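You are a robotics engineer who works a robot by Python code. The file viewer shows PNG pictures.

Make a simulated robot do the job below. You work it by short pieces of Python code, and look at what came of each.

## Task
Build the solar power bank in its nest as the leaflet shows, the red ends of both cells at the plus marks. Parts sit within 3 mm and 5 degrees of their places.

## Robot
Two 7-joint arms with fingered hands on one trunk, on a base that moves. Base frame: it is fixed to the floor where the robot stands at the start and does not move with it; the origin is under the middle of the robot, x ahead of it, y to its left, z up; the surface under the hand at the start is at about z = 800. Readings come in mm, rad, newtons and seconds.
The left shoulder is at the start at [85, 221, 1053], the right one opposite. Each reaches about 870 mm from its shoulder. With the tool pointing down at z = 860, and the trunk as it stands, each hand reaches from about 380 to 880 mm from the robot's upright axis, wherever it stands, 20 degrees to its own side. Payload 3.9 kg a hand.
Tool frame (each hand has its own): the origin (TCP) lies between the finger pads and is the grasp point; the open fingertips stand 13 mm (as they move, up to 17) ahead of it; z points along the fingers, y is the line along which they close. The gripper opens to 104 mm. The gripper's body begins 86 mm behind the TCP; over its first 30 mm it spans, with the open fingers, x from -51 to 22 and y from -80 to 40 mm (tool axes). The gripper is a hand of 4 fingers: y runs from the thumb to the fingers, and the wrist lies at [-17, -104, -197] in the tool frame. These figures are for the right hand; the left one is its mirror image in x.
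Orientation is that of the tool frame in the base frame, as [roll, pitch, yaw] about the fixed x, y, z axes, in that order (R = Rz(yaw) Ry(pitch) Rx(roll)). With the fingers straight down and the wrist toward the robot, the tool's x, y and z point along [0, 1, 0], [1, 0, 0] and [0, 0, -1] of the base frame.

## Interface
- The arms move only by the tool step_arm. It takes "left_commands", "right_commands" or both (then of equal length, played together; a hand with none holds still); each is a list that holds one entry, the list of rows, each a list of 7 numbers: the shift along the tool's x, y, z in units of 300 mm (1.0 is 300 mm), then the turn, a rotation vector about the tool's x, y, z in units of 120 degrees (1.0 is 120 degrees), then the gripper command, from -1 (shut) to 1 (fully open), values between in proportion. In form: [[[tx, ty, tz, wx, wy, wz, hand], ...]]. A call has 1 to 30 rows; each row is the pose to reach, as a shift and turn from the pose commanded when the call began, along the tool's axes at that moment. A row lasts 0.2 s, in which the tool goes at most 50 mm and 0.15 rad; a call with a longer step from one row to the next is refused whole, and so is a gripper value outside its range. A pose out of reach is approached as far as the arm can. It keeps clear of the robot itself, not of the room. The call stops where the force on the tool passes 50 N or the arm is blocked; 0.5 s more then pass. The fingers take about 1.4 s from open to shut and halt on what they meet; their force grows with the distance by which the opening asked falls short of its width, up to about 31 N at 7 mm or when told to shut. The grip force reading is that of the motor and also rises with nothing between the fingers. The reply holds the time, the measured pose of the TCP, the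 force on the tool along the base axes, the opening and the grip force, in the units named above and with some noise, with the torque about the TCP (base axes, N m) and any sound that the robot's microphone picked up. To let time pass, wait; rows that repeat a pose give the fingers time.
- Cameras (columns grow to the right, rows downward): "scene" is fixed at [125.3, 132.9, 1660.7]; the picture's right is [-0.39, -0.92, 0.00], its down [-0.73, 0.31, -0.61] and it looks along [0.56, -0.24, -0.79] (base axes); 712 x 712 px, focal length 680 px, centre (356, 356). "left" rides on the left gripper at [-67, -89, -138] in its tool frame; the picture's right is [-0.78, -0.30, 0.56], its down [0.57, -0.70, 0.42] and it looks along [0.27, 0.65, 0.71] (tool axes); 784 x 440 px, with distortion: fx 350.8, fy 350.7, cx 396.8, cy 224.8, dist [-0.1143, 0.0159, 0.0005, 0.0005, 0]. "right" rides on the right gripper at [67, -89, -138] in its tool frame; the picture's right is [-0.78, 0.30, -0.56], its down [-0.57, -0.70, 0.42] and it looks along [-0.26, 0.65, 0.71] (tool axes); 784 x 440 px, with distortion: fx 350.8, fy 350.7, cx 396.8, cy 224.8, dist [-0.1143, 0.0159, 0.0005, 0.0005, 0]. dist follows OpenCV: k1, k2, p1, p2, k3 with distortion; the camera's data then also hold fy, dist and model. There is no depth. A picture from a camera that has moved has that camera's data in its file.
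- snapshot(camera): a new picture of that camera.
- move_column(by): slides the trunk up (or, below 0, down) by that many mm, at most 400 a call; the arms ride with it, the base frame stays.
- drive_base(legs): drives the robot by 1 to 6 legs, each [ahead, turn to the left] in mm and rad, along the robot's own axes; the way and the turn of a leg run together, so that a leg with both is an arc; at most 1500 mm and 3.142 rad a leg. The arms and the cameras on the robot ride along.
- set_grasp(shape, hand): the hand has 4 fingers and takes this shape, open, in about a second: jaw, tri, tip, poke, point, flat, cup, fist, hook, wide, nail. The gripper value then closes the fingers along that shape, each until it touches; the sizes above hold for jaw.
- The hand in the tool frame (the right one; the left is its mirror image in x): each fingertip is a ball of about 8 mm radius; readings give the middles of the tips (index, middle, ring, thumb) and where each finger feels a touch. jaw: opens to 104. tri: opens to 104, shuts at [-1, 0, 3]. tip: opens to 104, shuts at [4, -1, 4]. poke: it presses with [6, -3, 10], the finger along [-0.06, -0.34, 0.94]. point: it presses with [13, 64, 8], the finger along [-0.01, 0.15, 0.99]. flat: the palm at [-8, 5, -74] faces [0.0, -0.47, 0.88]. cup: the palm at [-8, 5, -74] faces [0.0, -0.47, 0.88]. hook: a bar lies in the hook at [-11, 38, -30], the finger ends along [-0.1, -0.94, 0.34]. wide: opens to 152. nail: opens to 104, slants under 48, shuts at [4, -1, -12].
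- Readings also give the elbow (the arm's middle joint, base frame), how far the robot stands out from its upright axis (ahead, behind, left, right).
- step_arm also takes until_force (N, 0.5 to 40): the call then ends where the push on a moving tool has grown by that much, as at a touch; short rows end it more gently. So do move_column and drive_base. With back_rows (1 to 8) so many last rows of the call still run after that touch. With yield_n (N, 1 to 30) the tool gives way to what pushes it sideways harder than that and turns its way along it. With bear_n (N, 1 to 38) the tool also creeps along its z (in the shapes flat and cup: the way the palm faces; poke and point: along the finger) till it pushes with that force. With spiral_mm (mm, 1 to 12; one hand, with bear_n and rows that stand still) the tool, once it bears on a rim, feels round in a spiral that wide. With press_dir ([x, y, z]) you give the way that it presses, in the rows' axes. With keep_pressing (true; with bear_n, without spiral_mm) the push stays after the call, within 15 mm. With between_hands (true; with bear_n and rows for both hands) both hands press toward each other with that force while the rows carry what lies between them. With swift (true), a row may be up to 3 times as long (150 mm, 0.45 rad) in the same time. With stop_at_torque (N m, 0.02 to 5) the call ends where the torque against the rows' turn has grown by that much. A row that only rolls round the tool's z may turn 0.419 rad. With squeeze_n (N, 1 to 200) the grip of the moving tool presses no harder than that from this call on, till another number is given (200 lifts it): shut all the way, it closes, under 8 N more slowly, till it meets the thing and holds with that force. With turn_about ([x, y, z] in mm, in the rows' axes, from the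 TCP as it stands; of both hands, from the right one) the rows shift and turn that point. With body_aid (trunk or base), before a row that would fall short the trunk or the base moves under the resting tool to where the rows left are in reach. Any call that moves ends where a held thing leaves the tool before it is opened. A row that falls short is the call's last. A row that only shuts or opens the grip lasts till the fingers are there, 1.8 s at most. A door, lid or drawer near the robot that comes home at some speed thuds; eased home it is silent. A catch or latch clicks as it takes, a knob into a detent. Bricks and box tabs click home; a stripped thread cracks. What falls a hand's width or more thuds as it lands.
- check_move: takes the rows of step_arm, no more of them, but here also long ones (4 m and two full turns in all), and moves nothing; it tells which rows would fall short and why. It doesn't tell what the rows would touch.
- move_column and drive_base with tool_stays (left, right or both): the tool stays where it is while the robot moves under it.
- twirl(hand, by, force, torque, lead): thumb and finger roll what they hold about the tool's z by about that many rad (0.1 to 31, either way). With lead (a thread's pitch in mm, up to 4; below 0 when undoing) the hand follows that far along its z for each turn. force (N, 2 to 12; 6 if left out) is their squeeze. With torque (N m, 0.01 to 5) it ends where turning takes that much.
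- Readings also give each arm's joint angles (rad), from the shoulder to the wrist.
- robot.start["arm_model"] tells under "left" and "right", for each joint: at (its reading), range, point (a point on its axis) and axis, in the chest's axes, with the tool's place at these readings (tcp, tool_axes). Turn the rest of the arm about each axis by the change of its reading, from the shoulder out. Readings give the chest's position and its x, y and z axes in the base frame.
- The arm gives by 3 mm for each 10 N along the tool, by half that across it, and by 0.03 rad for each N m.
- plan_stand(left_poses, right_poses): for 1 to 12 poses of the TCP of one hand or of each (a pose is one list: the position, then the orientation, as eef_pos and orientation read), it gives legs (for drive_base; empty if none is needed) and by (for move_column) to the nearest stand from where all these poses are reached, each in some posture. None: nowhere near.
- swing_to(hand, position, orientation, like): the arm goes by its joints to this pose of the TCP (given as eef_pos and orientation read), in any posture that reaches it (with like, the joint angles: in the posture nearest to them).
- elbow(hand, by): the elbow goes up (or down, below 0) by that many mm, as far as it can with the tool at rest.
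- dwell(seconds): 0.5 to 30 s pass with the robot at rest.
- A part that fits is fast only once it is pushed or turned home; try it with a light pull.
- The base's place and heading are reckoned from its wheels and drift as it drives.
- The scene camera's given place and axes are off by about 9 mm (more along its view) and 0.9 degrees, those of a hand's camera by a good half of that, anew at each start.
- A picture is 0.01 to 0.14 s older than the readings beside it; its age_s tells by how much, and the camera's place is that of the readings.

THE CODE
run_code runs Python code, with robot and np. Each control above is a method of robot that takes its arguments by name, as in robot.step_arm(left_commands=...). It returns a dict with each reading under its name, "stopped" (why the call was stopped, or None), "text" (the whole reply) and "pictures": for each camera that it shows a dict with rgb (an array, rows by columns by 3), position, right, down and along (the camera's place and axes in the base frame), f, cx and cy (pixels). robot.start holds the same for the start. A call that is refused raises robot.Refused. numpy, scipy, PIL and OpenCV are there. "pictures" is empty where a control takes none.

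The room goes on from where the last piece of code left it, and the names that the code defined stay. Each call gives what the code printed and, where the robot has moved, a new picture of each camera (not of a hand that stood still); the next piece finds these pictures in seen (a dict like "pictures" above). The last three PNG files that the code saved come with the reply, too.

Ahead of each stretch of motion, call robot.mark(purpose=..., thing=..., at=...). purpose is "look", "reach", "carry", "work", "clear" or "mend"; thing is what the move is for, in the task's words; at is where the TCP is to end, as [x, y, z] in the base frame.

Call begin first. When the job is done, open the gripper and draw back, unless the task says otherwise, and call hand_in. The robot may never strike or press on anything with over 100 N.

Request:
begin()

```text
The code runs in /workdir/runs/start0.
time_s: 0.0
left_eef_pos: [466.0, 220.5, 1055.2]
left_orientation: [-3.141, 0.0, 1.572]
left_force: [0.0, 0.5, -0.2]
left_torque: [0.01, -0.01, 0.0]
left_finger_gap: 103.6
left_gripper_force: 0.1
left_shape: jaw
left_fingertips: [[-12.5, 59.9, 3.3], [10.9, 60.6, 4.4], [34.6, 60.1, 0.8], [0.2, -60.3, 1.0]]
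left_joint angles: [0.785, 1.098, -0.045, 2.396, 1.25, -2.007, 1.009]
left_elbow: [248.0, 454.0, 996.0]
right_eef_pos: [474.2, -257.5, 1071.2]
right_orientation: [-3.141, 0.0, 1.572]
right_force: [0.5, 0.2, 0.1]
right_torque: [-0.01, -0.03, 0.0]
right_finger_gap: 103.7
right_gripper_force: 0.0
right_shape: jaw
right_fingertips: [[11.8, 59.2, 3.5], [-10.9, 60.2, 3.6], [-35.5, 59.0, 0.4], [-0.1, -60.2, 1.3]]
right_joint angles: [0.75, 1.126, 0.058, 2.316, 1.272, -2.007, 0.888]
right_elbow: [237.7, -461.5, 999.0]
trunk travel left (down, up): [-500.0, 440.0]
robot x, y, heading: [-0.5, 0.0, 0.005]
stands out: [552.0, 235.0, 532.0, 542.0]
chest position: [-0.3, -0.5, 1047.6]
chest axes: [[1.0, 0.0, -0.0002], [0.0, 1.0, 0.0], [0.0002, 0.0, 1.0]]
at 0 s; pictures: scene, right, left
```

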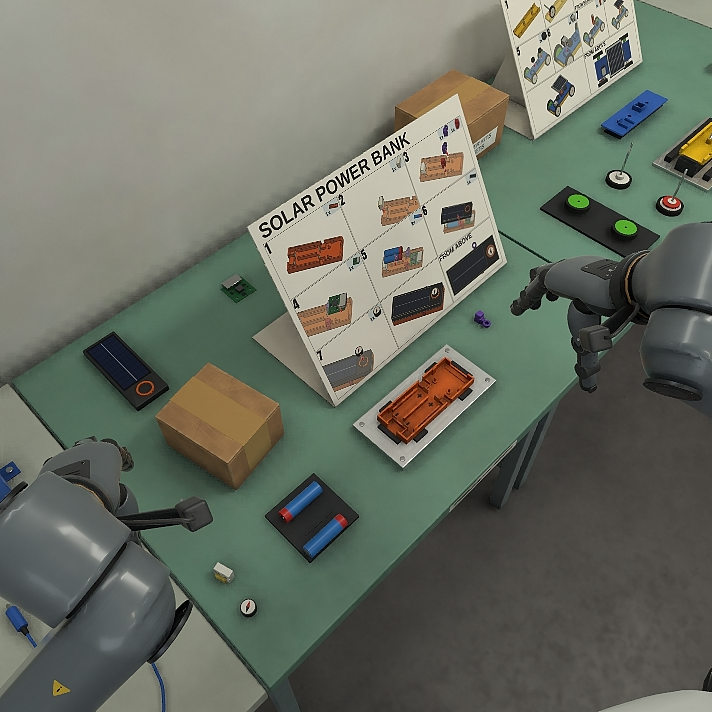

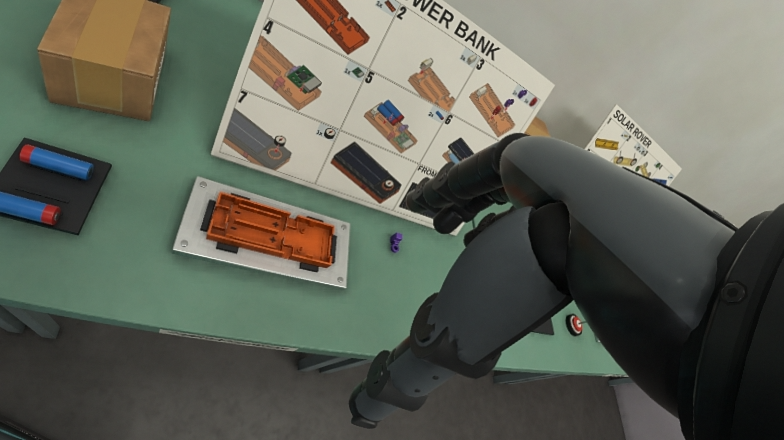

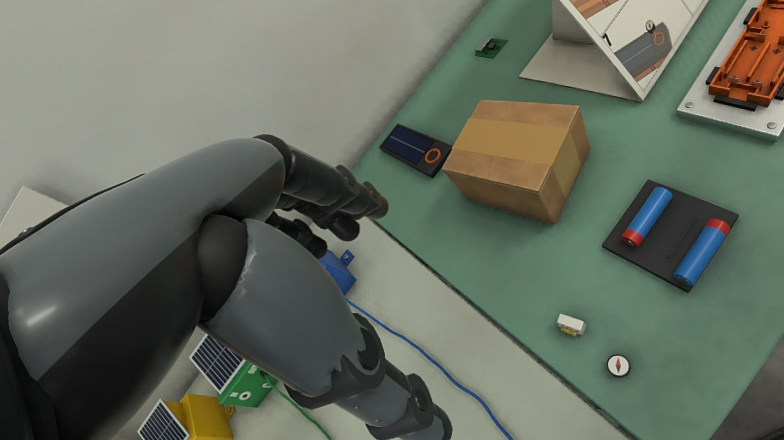

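```python
from PIL import Image
import cv2
print(robot.start.keys())
P=robot.start['pictures']
for k,v in P.items():
    print(k,{a:b for a,b in v.items() if a!='rgb'}, v['rgb'].shape)
def crop(im,box,s,name):
    x0,y0,x1,y1=box
    c=Image.fromarray(im[y0:y1,x0:x1]).resize((int((x1-x0)*s),int((y1-y0)*s)),Image.LANCZOS); c.save(name)
crop(P['scene']['rgb'],(240,80,520,410),4,'a.png')
crop(P['right']['rgb'],(200,0,560,240),4,'b.png')
crop(P['scene']['rgb'],(340,290,520,480),6,'c.png')
print(robot.start['arm_model'])
```

```text
dict_keys(['stopped', 'text', 'time_s', 'left_eef_pos', 'left_orientation', 'left_force', 'left_torque', 'left_finger_gap', 'left_gripper_force', 'left_shape', 'left_fingertips', 'left_joint angles', 'left_elbow', 'right_eef_pos', 'right_orientation', 'right_force', 'right_torque', 'right_finger_gap', 'right_gripper_force', 'right_shape', 'right_fingertips', 'right_joint angles', 'right_elbow', 'trunk travel left (down, up)', 'robot x, y, heading', 'stands out', 'chest position', 'chest axes', 'pictures', 'arm_model'])
scene {'position': array([ 125.3,  132.9, 1660.7]), 'right': array([-0.3879, -0.9217,  0.    ]), 'down': array([-0.7313,  0.3078, -0.6087]), 'along': array([ 0.561 , -0.2361, -0.7934]), 'f': 680.4, 'cx': 356.0, 'cy': 356.0, 'age_s': 0.067} (712, 712, 3)
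right {'position': array([ 385.6, -192.5, 1209.4]), 'right': array([ 0.2966, -0.7754,  0.5575]), 'down': array([-0.7013, -0.5731, -0.4239]), 'along': array([ 0.6482, -0.2652, -0.7138]), 'f': 350.8, 'cx': 396.8, 'cy': 224.8, 'fy': 350.7, 'dist': array([-0.1143,  0.0159,  0.0005,  0.0005,  0.    ]), 'model': 'radial', 'age_s': 0.029} (440, 784, 3)
left {'position': array([ 377.4,  152.6, 1193.5]), 'right': array([-0.2968, -0.7763, -0.5561]), 'down': array([-0.7012,  0.5725, -0.4249]), 'along': array([ 0.6483,  0.2638, -0.7143]), 'f': 350.8, 'cx': 396.8, 'cy': 224.8, 'fy': 350.7, 'dist': array([-0.1143,  0.0159,  0.0005,  0.0005,  0.    ]), 'model': 'radial', 'age_s': 0.027} (440, 784, 3)
{'left': {'at': [0.7861, 1.09816, -0.04485, 2.39616, 1.24948, -2.00713, 1.00932], 'range': [[-1.15192, 2.96706], [-0.40143, 2.56563], [-2.56563, 2.56563], [0.03491, 2.51327], [-2.86234, 2.86234], [-2.00713, 2.00713], [-3.00197, 3.00197]], 'point': [[69.8, 153.5, 0.1], [84.4, 221.3, 5.8], [127.2, 293.3, -16.7], [248.9, 454.3, -50.0], [289.2, 382.3, 27.3], [361.2, 237.3, 204.2], [394.3, 237.3, 160.3]], 'axis': [[0.0, -0.9553, -0.2955], [0.7065, -0.2091, 0.6761], [-0.494, -0.8298, 0.2595], [0.4746, -0.5075, -0.7192], [-0.1311, 0.7672, -0.6279], [-0.6759, -0.5325, -0.5095], [-0.6019, -0.0001, 0.7986]], 'slides': [False, False, False, False, False, False, False], 'tcp': [465.6, 220.5, 7.7], 'tool_axes': [[-0.0001, 1.0, 0.0], [1.0, 0.0001, 0.0001], [0.0001, 0.0, -1.0]]}, 'right': {'at': [0.74997, 1.12626, 0.05672, 2.31692, 1.272, -2.00695, 0.8889], 'range': [[-1.15192, 2.96706], [-0.40143, 2.56563], [-2.56563, 2.56563], [0.03491, 2.51327], [-2.86234, 2.86234], [-2.00713, 2.00713], [-3.00197, 3.00197]], 'point': [[69.8, -153.5, 0.1], [83.8, -221.4, 5.3], [123.9, -295.1, -16.9], [238.3, -461.8, -48.2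], [284.6, -400.1, 34.5], [369.6, -275.8, 221.1], [402.7, -275.8, 177.2]], 'axis': [[0.0, -0.9553, 0.2955], [-0.7316, -0.2014, -0.6513], [0.4619, -0.8491, -0.2562], [-0.5421, -0.4989, 0.6761], [0.202, 0.7037, 0.6812], [0.6199, -0.6303, 0.4673], [0.6019, 0.0, -0.7985]], 'slides': [False, False, False, False, False, False, False], 'tcp': [474.1, -259.0, 24.6], 'tool_axes': [[0.0, 1.0, 0.0], [1.0, 0.0, 0.0002], [0.0002, 0.0, -1.0]]}}
at 0 s; pictures: a.png, b.png, c.png
```

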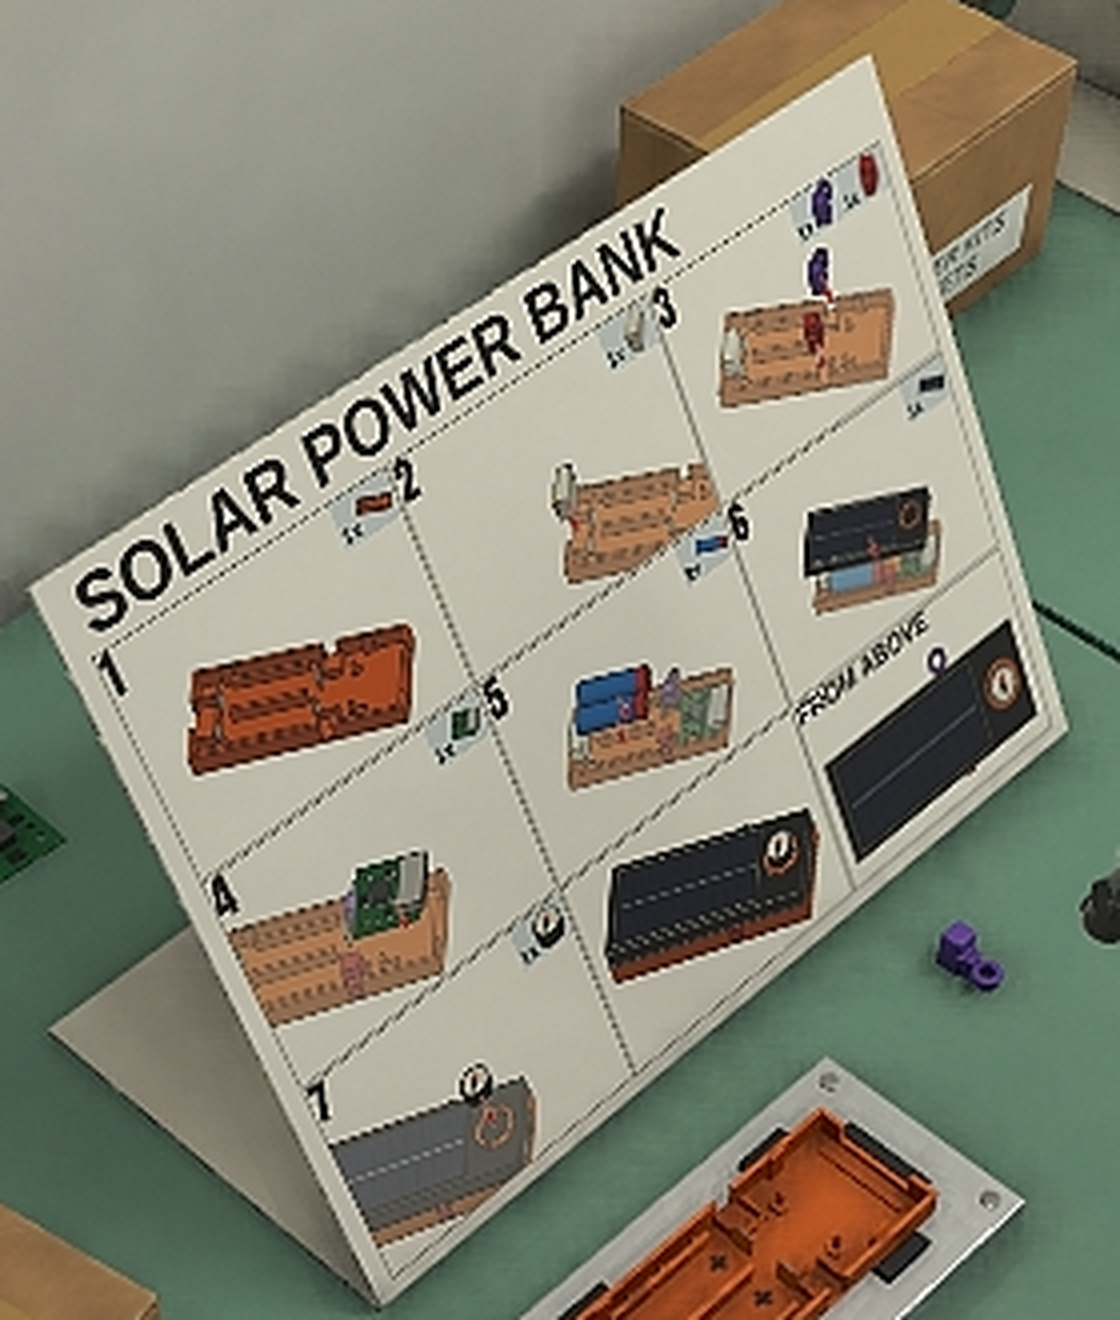

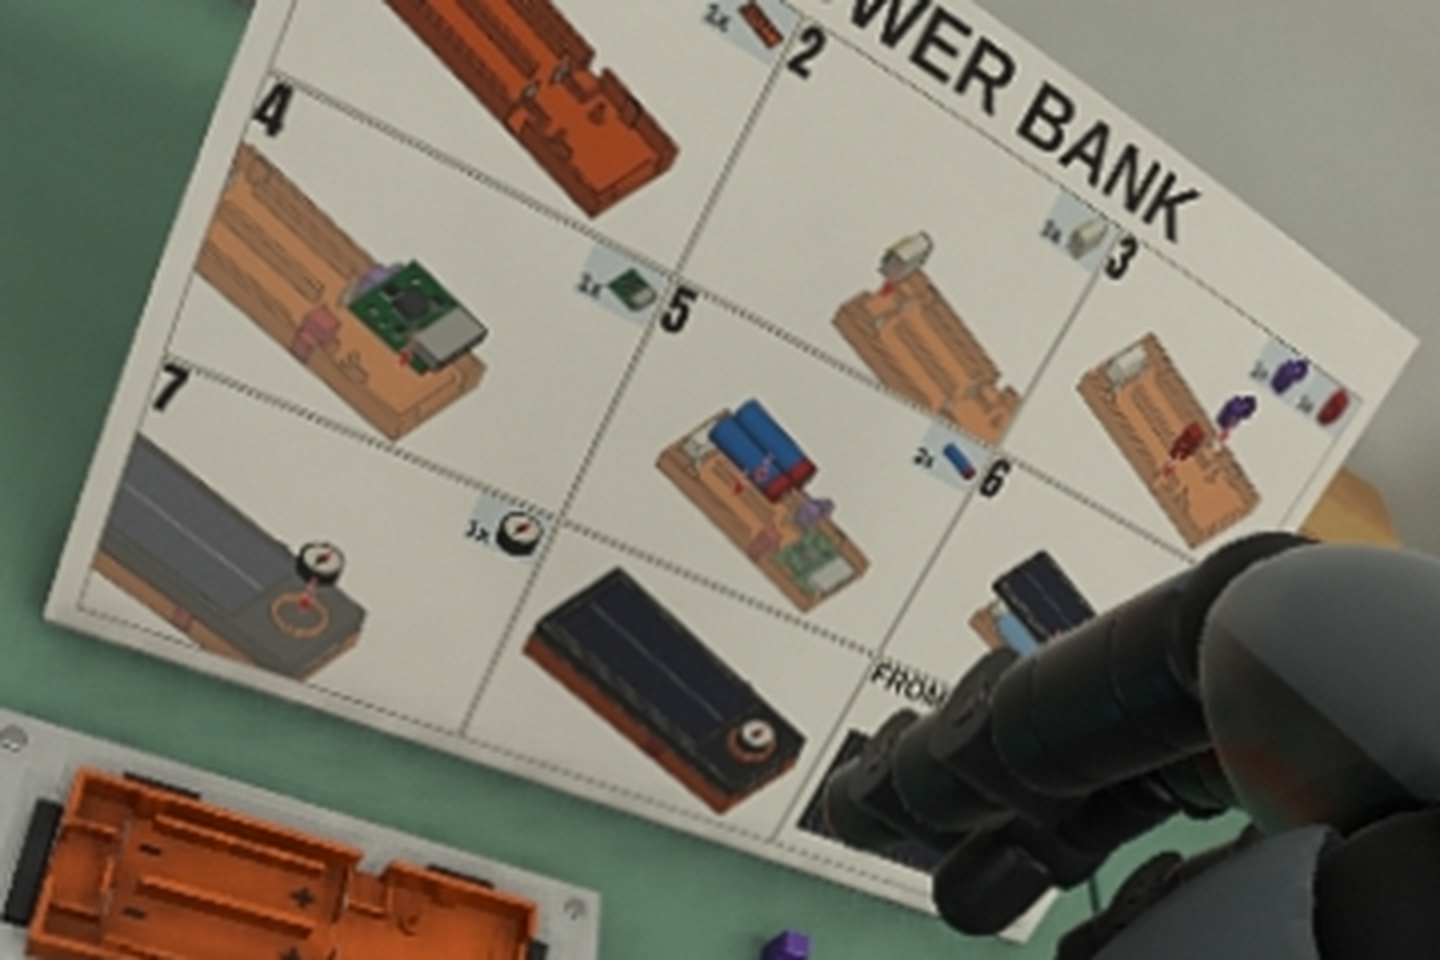

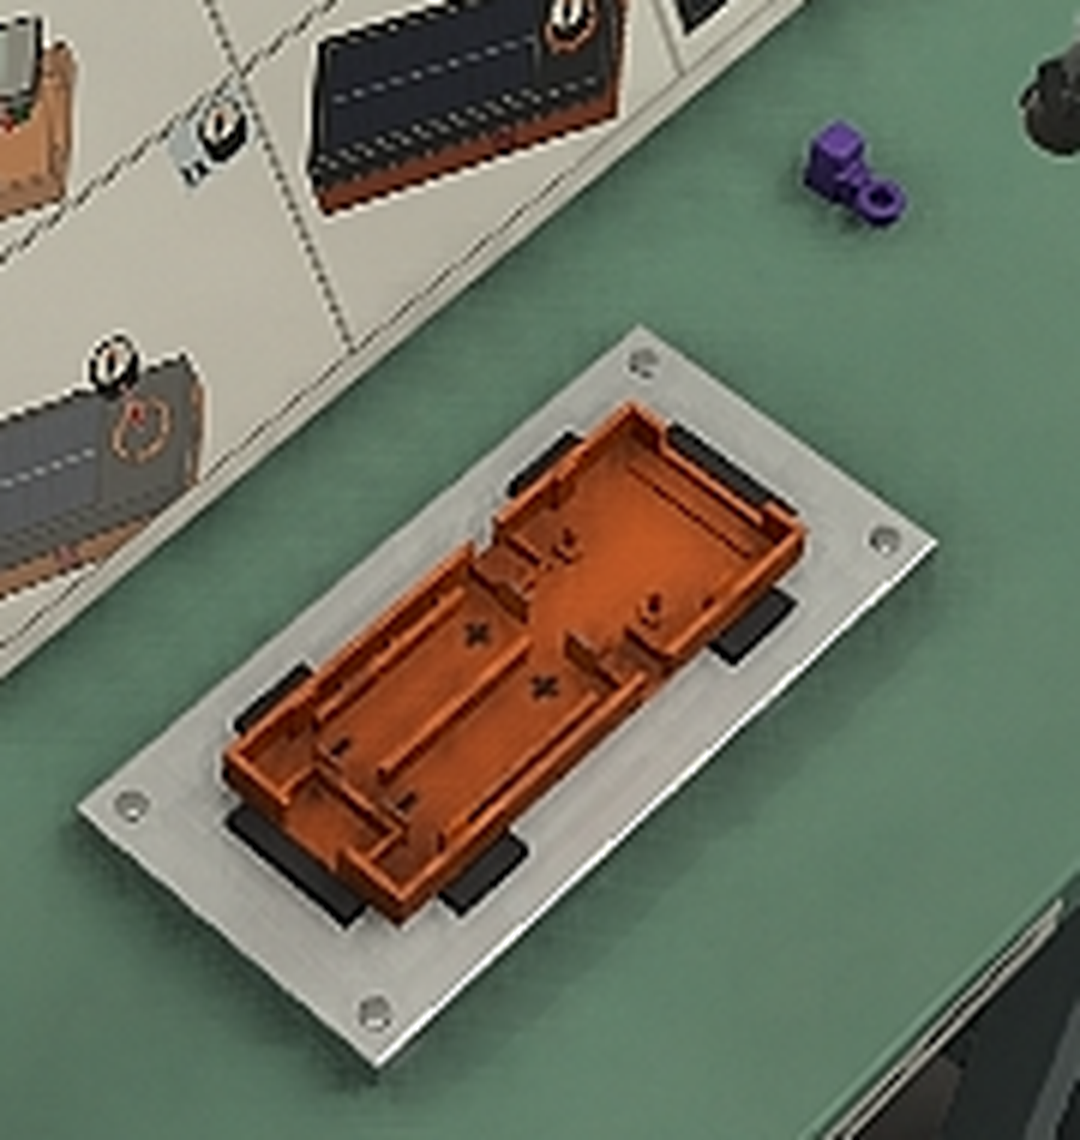

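```python
def snap(cam,n=6):
    ims=[];
    for i in range(n):
        r=robot.snapshot(camera=cam); p=r['pictures'][cam]; ims.append(p['rgb'].astype(float))
    q=dict(p); q['rgb']=np.clip(np.mean(ims,0),0,255).astype(np.uint8); q['t']=r.get('time_s'); return q
S0=snap('scene',8); R0=snap('right',8); L0=snap('left',8)
print(S0['t'],R0['t'])
src=np.float32([[247.5,227],[458,93.5],[507,263],[335.5,406]])
dst=np.float32([[0,0],[1500,0],[1500,1100],[0,1100]])
H=cv2.getPerspectiveTransform(src,dst)
Image.fromarray(cv2.warpPerspective(S0['rgb'],H,(1500,1100),flags=cv2.INTER_CUBIC)).save('a.png')
crop(S0['rgb'],(0,0,712,712),2,'b.png')
crop(L0['rgb'],(350,0,784,440),3,'c.png')
```

```text
None None
at 0 s; pictures: a.png, b.png, c.png
```

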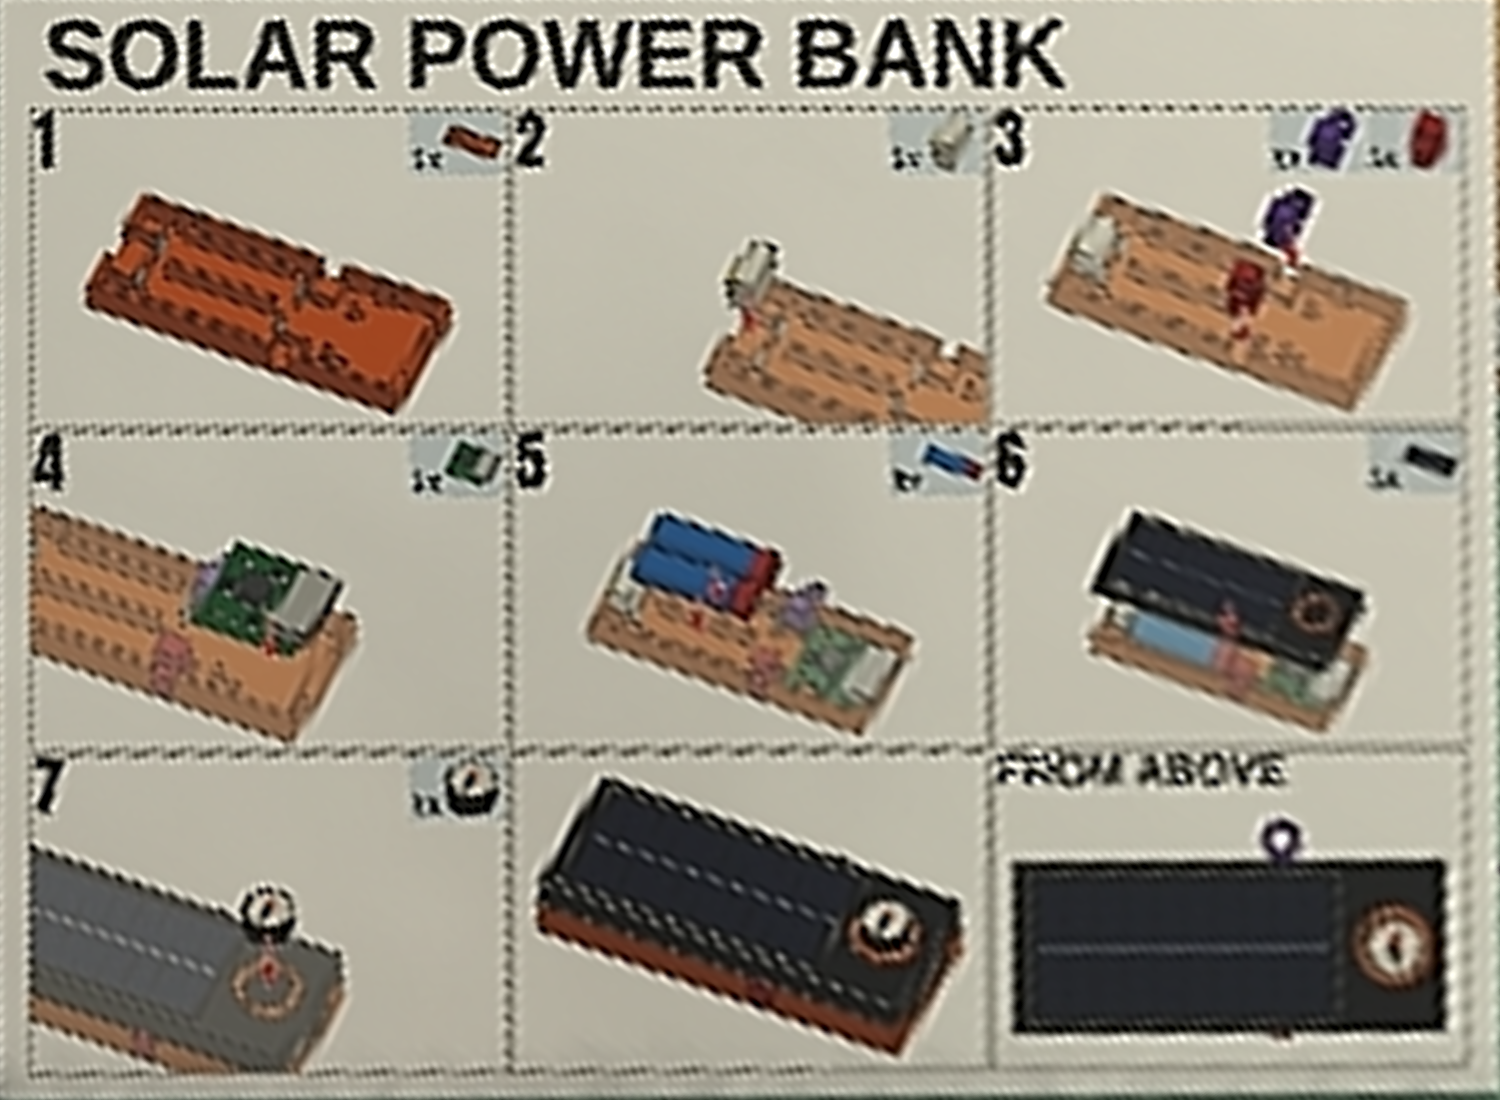

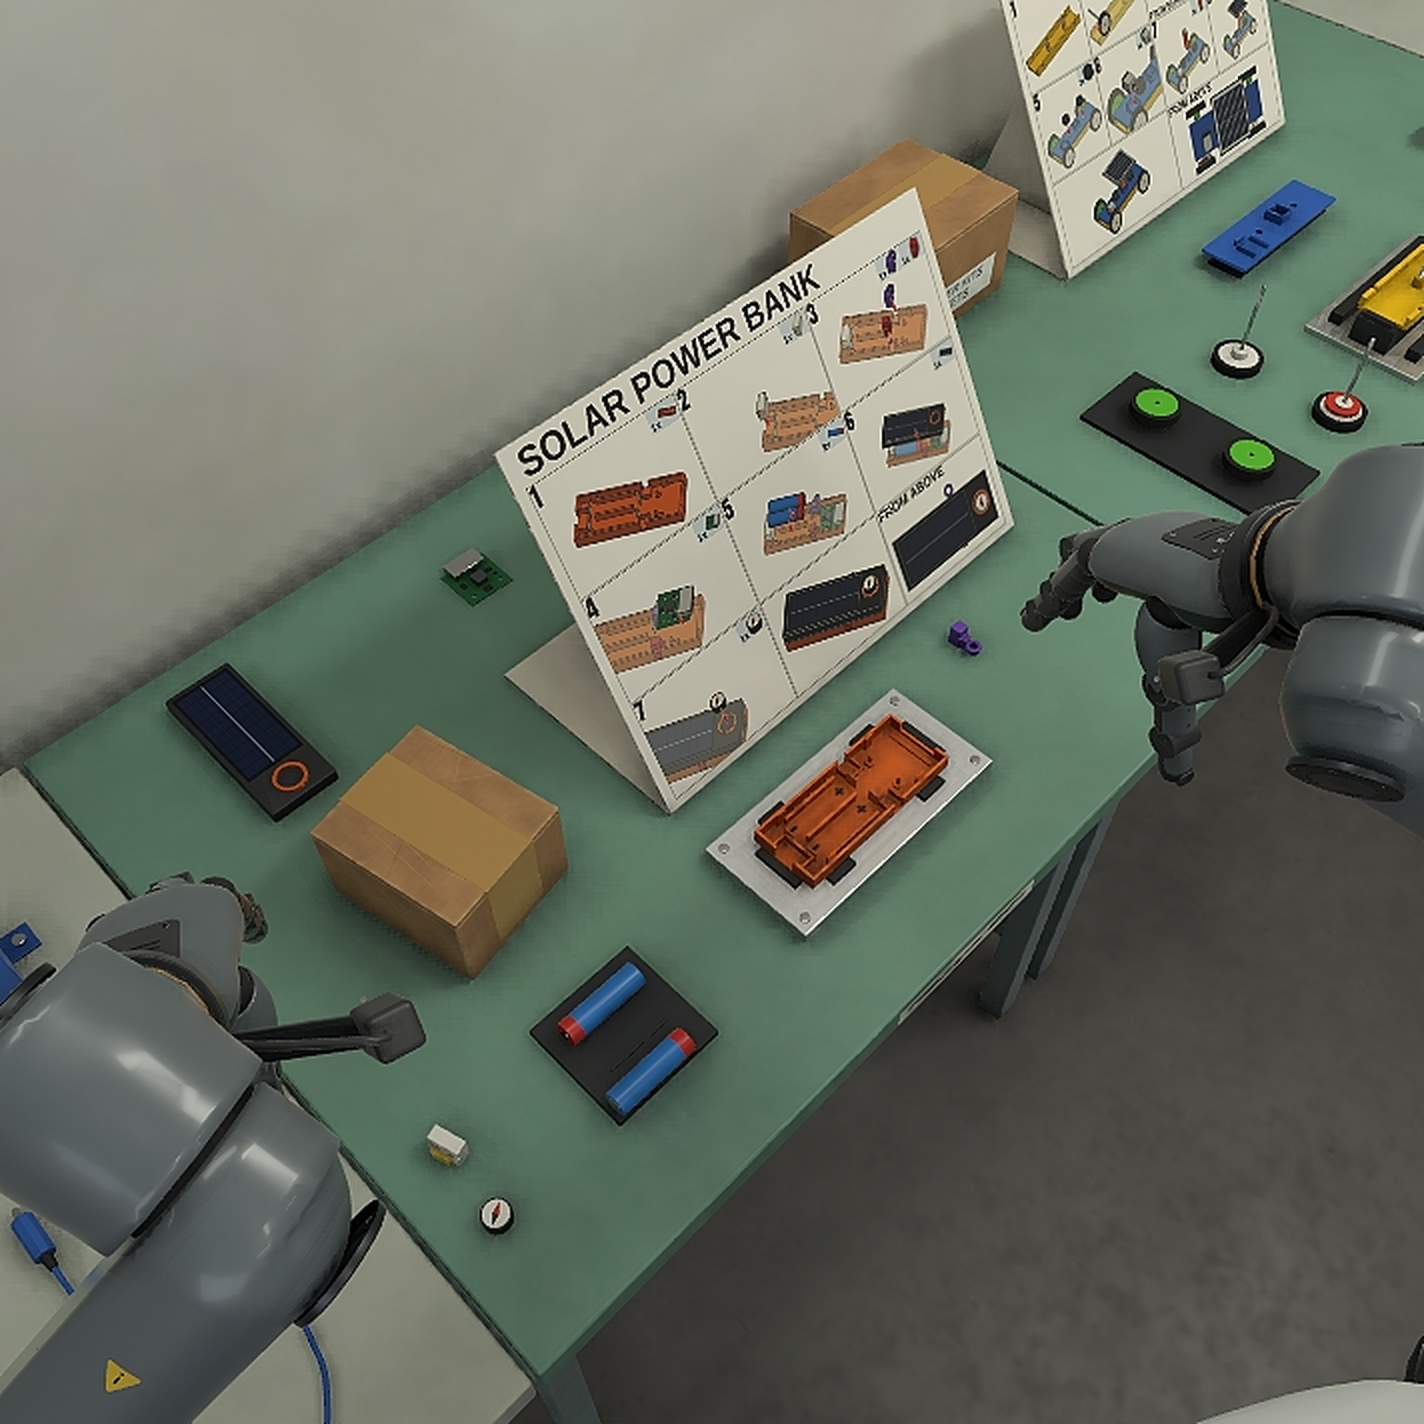

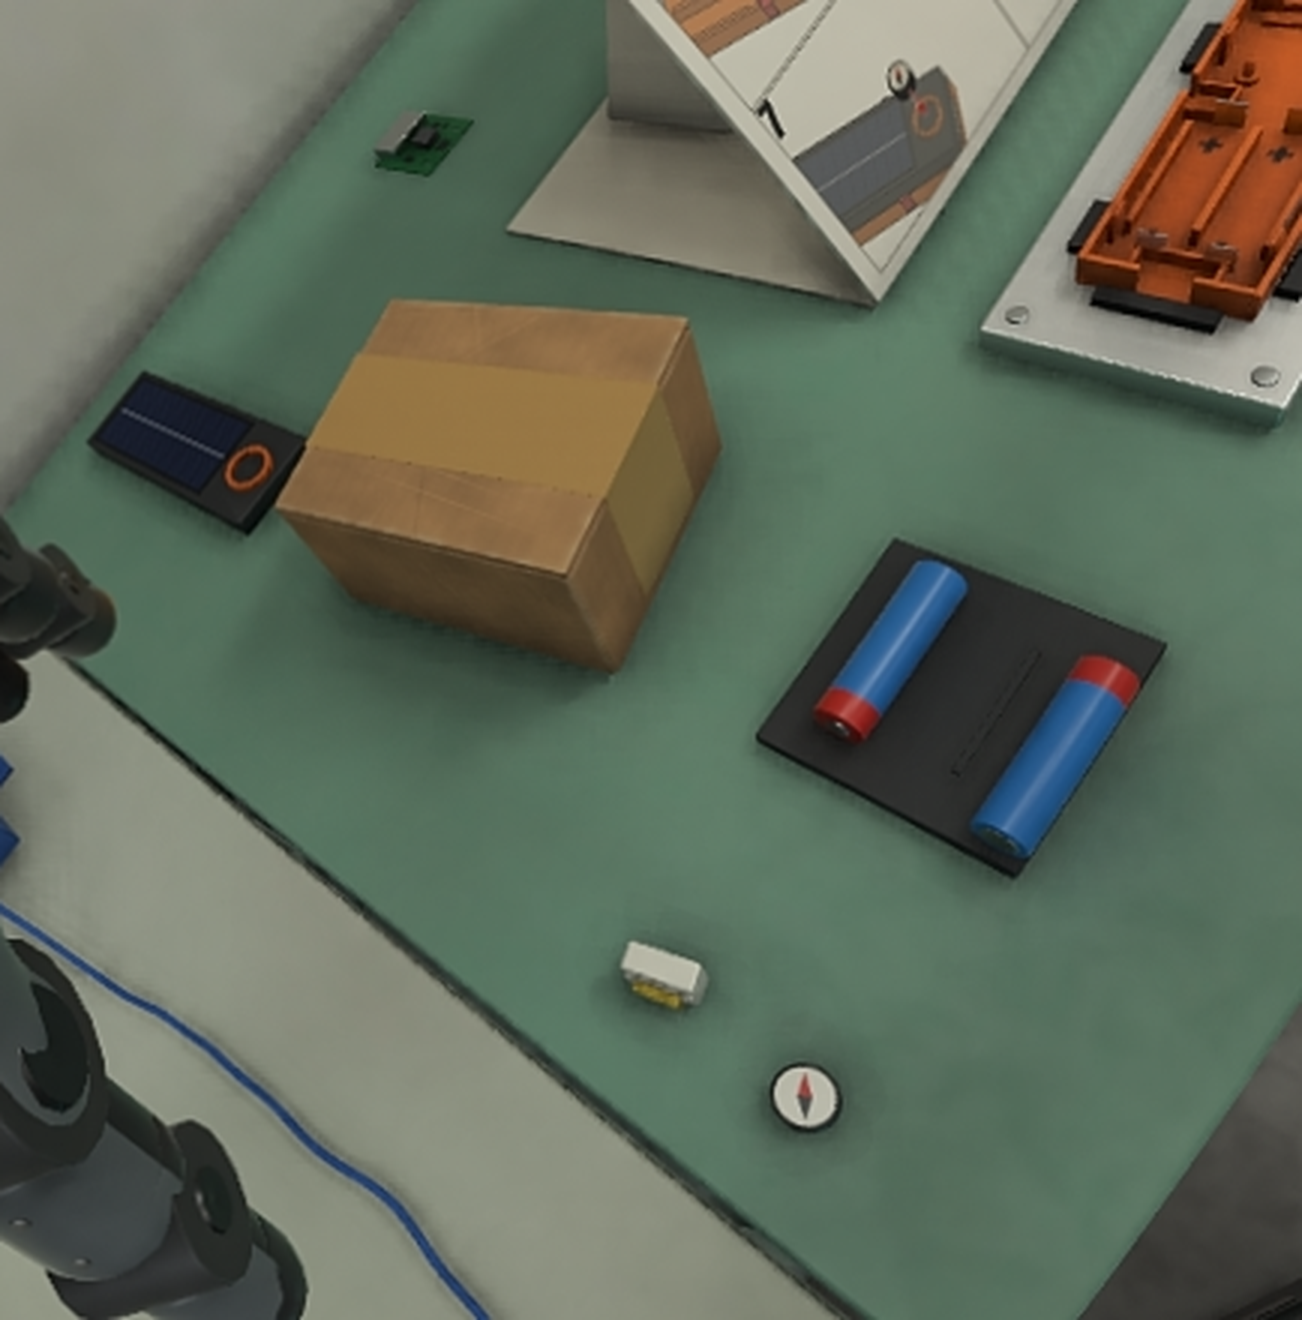

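```python
from scipy.spatial.transform import Rotation as Rot
np.set_printoptions(precision=2,suppress=True,linewidth=160)
def camR(p):
    M=np.array([p['right'],p['down'],p['along']],float).T
    U,_,Vt=np.linalg.svd(M); return U@Vt
def Kd(p):
    K=np.array([[p['f'],0,p['cx']],[0,p.get('fy',p['f']),p['cy']],[0,0,1]],float)
    d=np.array(p.get('dist',np.zeros(5)),float); return K,d
def ray(p,uv):
    K,d=Kd(p)
    n=cv2.undistortPointsIter(np.array([[uv]],float),K,d,None,None,(3,50,1e-9))[0,0]
    v=camR(p)@np.array([n[0],n[1],1]); return np.array(p['position'],float),v/np.linalg.norm(v)
def onz(p,uv,z):
    o,v=ray(p,uv); return o+v*(z-o[2])/v[2]
def proj(p,X):
    X=np.atleast_2d(np.array(X,float)); K,d=Kd(p)
    c=(X-np.array(p['position'],float))@camR(p)
    x=c[:,0]/c[:,2]; y=c[:,1]/c[:,2]; r2=x*x+y*y
    rad=1+d[0]*r2+d[1]*r2*r2+d[4]*r2**3
    xd=x*rad+2*d[2]*x*y+d[3]*(r2+2*x*x); yd=y*rad+d[2]*(r2+2*y*y)+2*d[3]*x*y
    return np.stack([K[0,0]*xd+K[0,2],K[1,1]*yd+K[1,2]],1)
def tri(obs):
    A=np.zeros((3,3));b=np.zeros(3)
    rs=[ray(p,uv) for p,uv in obs]
    for o,v in rs:
        M=np.eye(3)-np.outer(v,v);A+=M;b+=M@o
    X=np.linalg.solve(A,b)
    return X,[np.linalg.norm(np.cross(X-o,v)) for o,v in rs]
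def ortho(p,xr,yr,z,s,name=None,grid=None):
    # top view: up = +x, left = +y ; s px per mm
    xs=np.arange(xr[1],xr[0],-1/s); ys=np.arange(yr[1],yr[0],-1/s)
    Y,X=np.meshgrid(ys,xs)
    uv=proj(p,np.stack([X.ravel(),Y.ravel(),np.full(X.size,z)],1)).astype(np.float32)
    im=cv2.remap(p['rgb'],uv[:,0].reshape(X.shape),uv[:,1].reshape(X.shape),cv2.INTER_CUBIC)
    im=np.ascontiguousarray(im)
    if grid:
        ov=im.copy()
        for x in np.arange(np.ceil(xr[0]/grid)*grid,xr[1],grid):
            r=int(round((xr[1]-x)*s)); cv2.line(ov,(0,r),(im.shape[1],r),(255,255,0),1); cv2.putText(im,'%d'%x,(2,r-2),0,0.45,(255,255,255),1);cv2.putText(ov,'%d'%x,(2,r-2),0,0.45,(255,255,255),1)
        for y in np.arange(np.ceil(yr[0]/grid)*grid,yr[1],grid):
            c=int(round((yr[1]-y)*s)); cv2.line(ov,(c,0),(c,im.shape[0]),(255,255,0),1); cv2.putText(im,'%d'%y,(c+2,12),0,0.45,(255,255,255),1);cv2.putText(ov,'%d'%y,(c+2,12),0,0.45,(255,255,255),1)
        im=cv2.addWeighted(im,0.7,ov,0.3,0)
    if name: Image.fromarray(im).save(name)
    return im
ortho(S0,(250,1000),(-500,450),800,1.5,'a.png',50)
ortho(L0,(250,1000),(-500,450),800,1.5,'b.png',50)
ortho(R0,(250,1000),(-500,450),800,1.5,'c.png',50)
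for n,o in dict(screw_farleft=[(S0,(362,424.3)),(L0,(689,105)),(R0,(203,184))],screw_nearleft=[(S0,(402.4,459)),(L0,(772,125.3)),(R0,(185,244))],screw_farright=[(S0,(447.2,350.5)),(R0,(343.5,227))],screw_nearright=[(S0,(487.3,380)),(R0,(339.5,281))],compass=[(S0,(248,606.5)),(L0,(618.5,365.3))],leaf_bl=[(S0,(335.5,406)),(L0,(642,101)),(R0,(211,156))]).items():
    print(n,tri(o))
```

```text
screw_farleft (array([612.9 , -87.47, 804.6 ]), [np.float64(6.591286683084334), np.float64(4.349508367857612), np.float64(4.680624152341131)])
screw_nearleft (array([ 536.99, -118.4 ,  804.61]), [np.float64(7.105986556355416), np.float64(5.221101501075233), np.float64(5.478294923644585)])
screw_farright (array([ 701.87, -271.94,  782.07]), [np.float64(2.4210106352452216), np.float64(2.4210106352450405)])
screw_nearright (array([ 630.1 , -308.53,  768.67]), [np.float64(0.7409168212533964), np.float64(0.7409168212531633)])
compass (array([421.55, 150.22, 808.76]), [np.float64(2.3953958264047257), np.float64(2.395395826404753)])
leaf_bl (array([663.87, -65.85, 792.47]), [np.float64(6.210752106480644), np.float64(4.17434181187103), np.float64(2.863457354318964)])
at 0 s; pictures: a.png, b.png, c.png
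```

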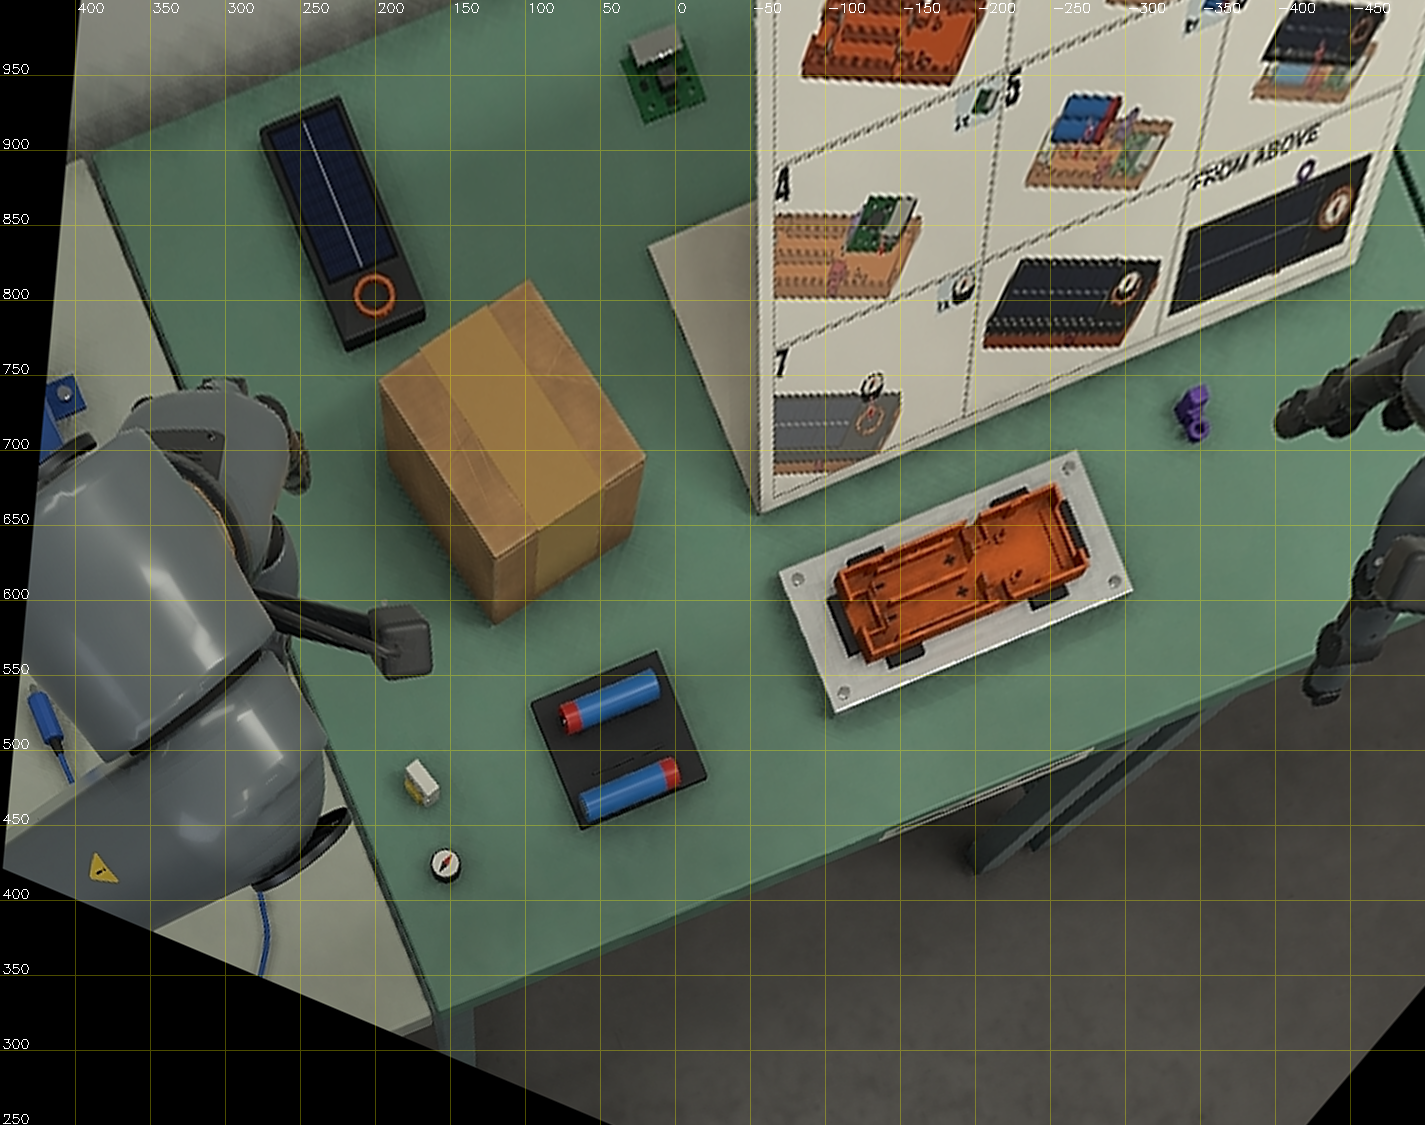

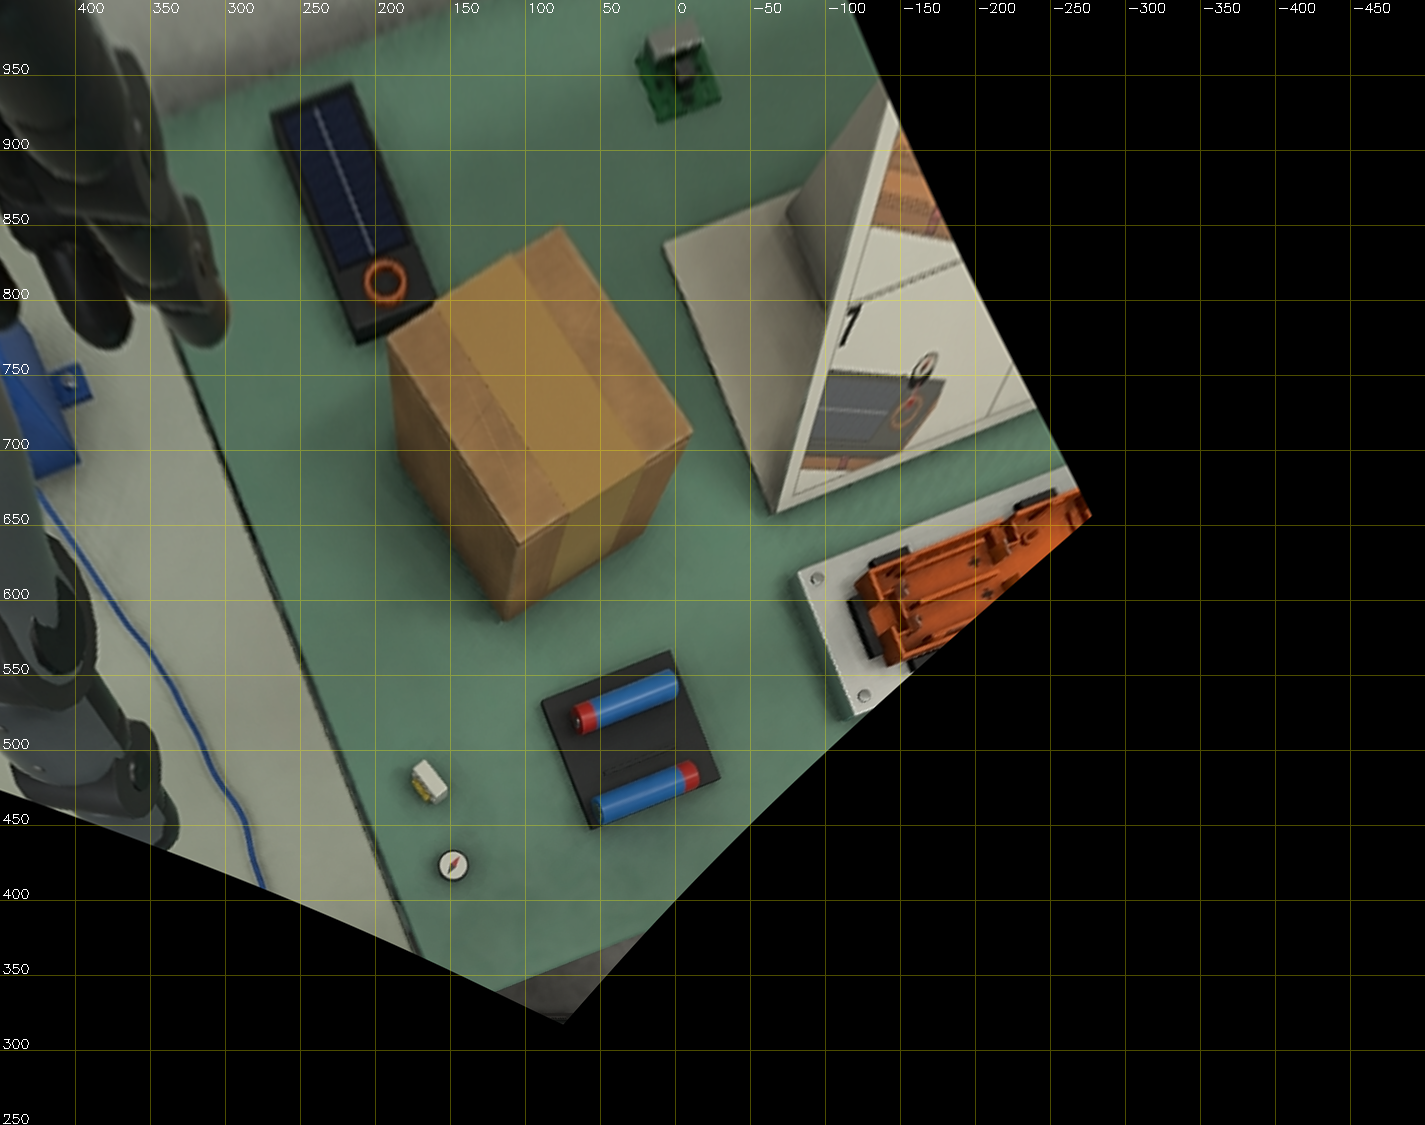

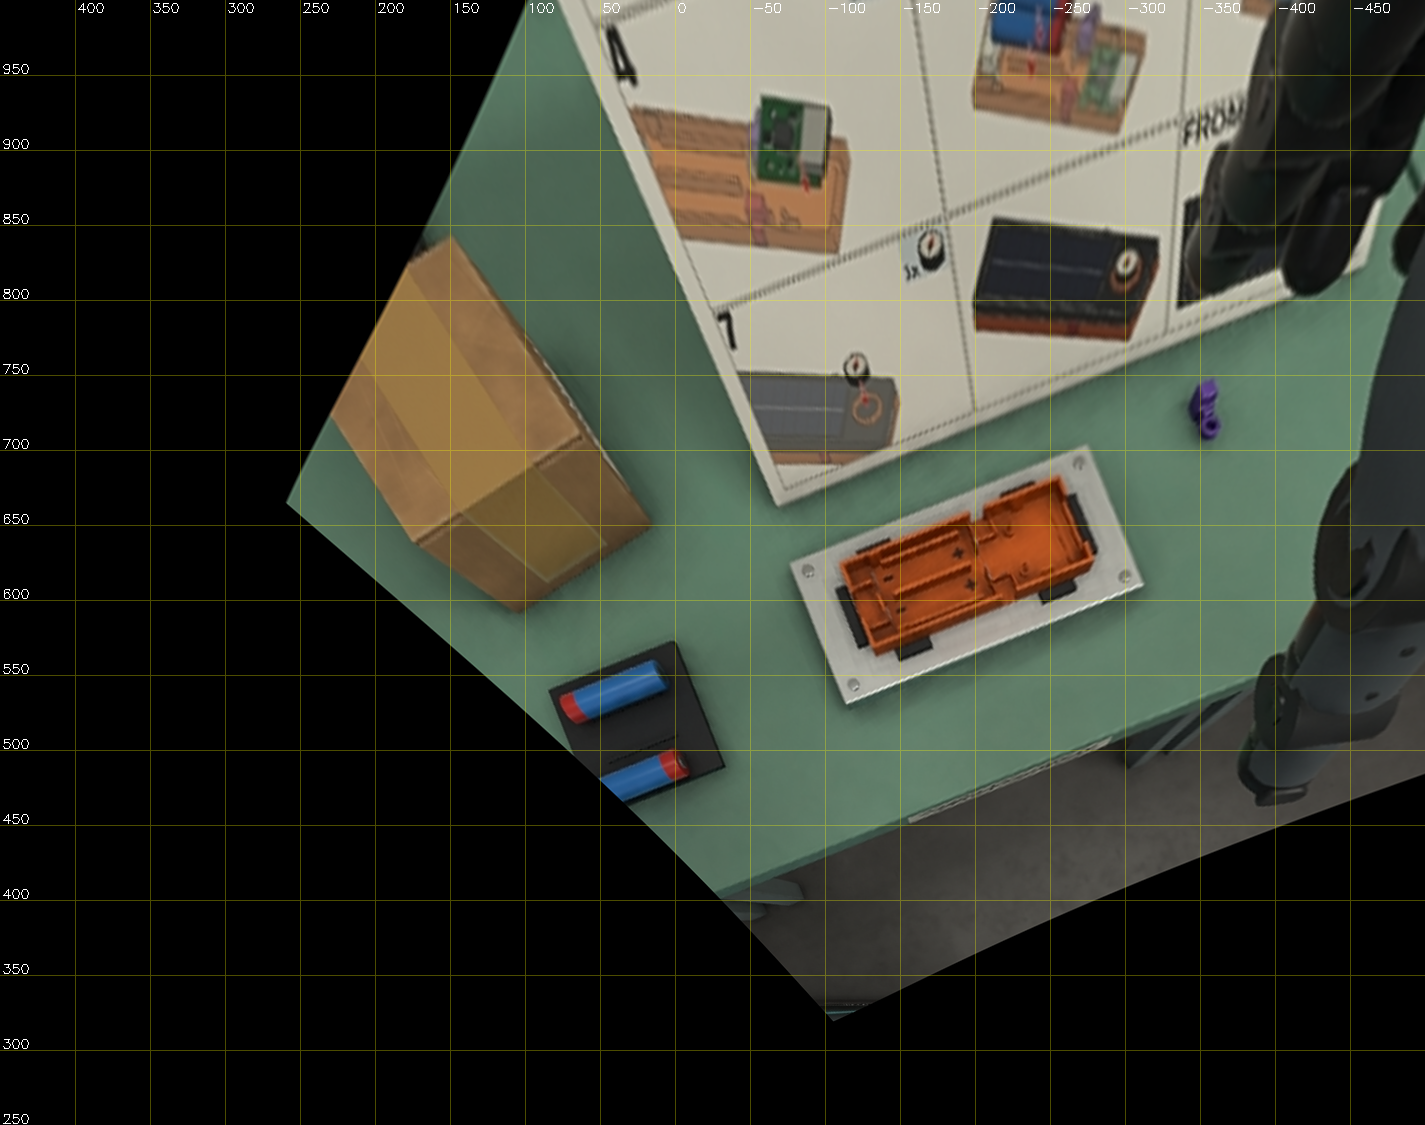

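```python
from scipy.optimize import least_squares
AM=robot.start['arm_model']
def fk(hand,q,full=False):
    m=AM[hand]; R=np.eye(3); t=np.zeros(3); pts=[]; axs=[]
    for i in range(7):
        p=np.array(m['point'][i]); a=np.array(m['axis'][i]); a=a/np.linalg.norm(a)
        pts.append(R@p+t); axs.append(R@a)
        th=q[i]-m['at'][i]
        Kx=np.array([[0,-a[2],a[1]],[a[2],0,-a[0]],[-a[1],a[0],0]])
        Ri=np.eye(3)+np.sin(th)*Kx+(1-np.cos(th))*Kx@Kx
        t=R@(p-Ri@p)+t; R=R@Ri
    P=R@np.array(m['tcp'])+t; T=R@np.array(m['tool_axes']).T
    return (P,T,np.array(pts),np.array(axs)) if full else (P,T)
def Rdown(psi,lean=0,side=0):
    # psi: heading (deg) of tool y; lean>0 tips the fingers' direction toward tool +y
    R0=np.array([[0,1,0],[1,0,0],[0,0,-1.]]).T
    return Rot.from_euler('z',psi,degrees=True).as_matrix()@R0@Rot.from_euler('xy',[-lean,side],degrees=True).as_matrix()
def rpy(R): return Rot.from_matrix(R).as_euler('xyz')
def Rrpy(e): return Rot.from_euler('xyz',e).as_matrix()
def ik1(hand,P,R,q0,it=60):
    lo,hi=np.array(AM[hand]['range']).T; q=np.array(q0,float)
    for k in range(it):
        p,T,pts,axs=fk(hand,q,True)
        e=np.r_[P-p,200*Rot.from_matrix(R@T.T).as_rotvec()]
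        if np.linalg.norm(e)<0.3: break
        J=np.vstack([np.cross(axs,p-pts).T,200*axs.T])
        free=np.ones(7,bool)
        for _ in range(3):
            Jf=J*free
            dq=Jf.T@np.linalg.solve(Jf@Jf.T+100*np.eye(6),e)
            bad=((q<=lo+1e-6)&(dq<0))|((q>=hi-1e-6)&(dq>0))
            if not (bad&free).any(): break
            free&=~bad
        dq*=min(1,0.4/(np.abs(dq).max()+1e-9)); q=np.clip(q+dq,lo,hi)
    return q,np.linalg.norm(e)
print(Rdown(0),rpy(Rdown(0)),Rdown(0,10)[:,2])
print(tri([(S0,(458,93.5)),(R0,(555,85))]))
def pose(p,psi,lean=0): return list(map(float,p))+list(map(float,rpy(Rdown(psi,lean))))
tests={'board':dict(left_poses=[pose((965,10,815),21)]),
 'board-20':dict(left_poses=[pose((965,10,815),-20)]),
 'lid':dict(left_poses=[pose((850,220,815),-68)]),
 'shell L21':dict(left_poses=[pose((620,-190,825),21)]),
 'shell L-68':dict(left_poses=[pose((640,-250,825),-68)]),
 'lampplace L21':dict(left_poses=[pose((590,-125,825),21),pose((478,168,810),35)]),
 'eye':dict(right_poses=[pose((730,-345,815),111),pose((650,-195,825),-68)]),
 'eye1':dict(right_poses=[pose((730,-345,815),111)]),
 'eye2':dict(right_poses=[pose((650,-195,825),-68)]),
 }
for k,v in tests.items():
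    try:
        r=robot.plan_stand(**v); print(k,r['text'])
    except Exception as e: print(k,'ERR',e)
```

```text
[[ 0.  1.  0.]
 [ 1.  0.  0.]
 [ 0.  0. -1.]] [3.14 0.   1.57] [ 0.17  0.   -0.98]
(array([ 973.11, -402.61, 1058.57]), [np.float64(3.152636033745109), np.float64(3.1526360337452295)])
board legs: [[0.0, -0.464], [335.4, 0.0], [0.0, 0.464]]
by: 0.0
board-20 legs: [[0.0, -0.464], [335.4, 0.0], [0.0, 0.464]]
by: 0.0
lid legs: [[0.0, -0.464], [335.4, 0.0], [0.0, 0.464]]
by: 0.0
shell L21 legs: [[0.0, -0.785], [106.1, 0.0], [0.0, 0.785]]
by: 0.0
shell L-68 legs: [[0.0, -1.107], [167.7, 0.0], [0.0, 1.107]]
by: 0.0
lampplace L21 legs: [[75.0, 0.0]]
by: 0.0
eye legs: [[0.0, -0.588], [270.4, 0.0], [0.0, 0.588]]
by: 0.0
eye1 legs: [[0.0, -0.588], [270.4, 0.0], [0.0, 0.588]]
by: 0.0
eye2 legs: [[75.0, 0.0]]
by: 0.0
at 0 s; pictures: scene
```

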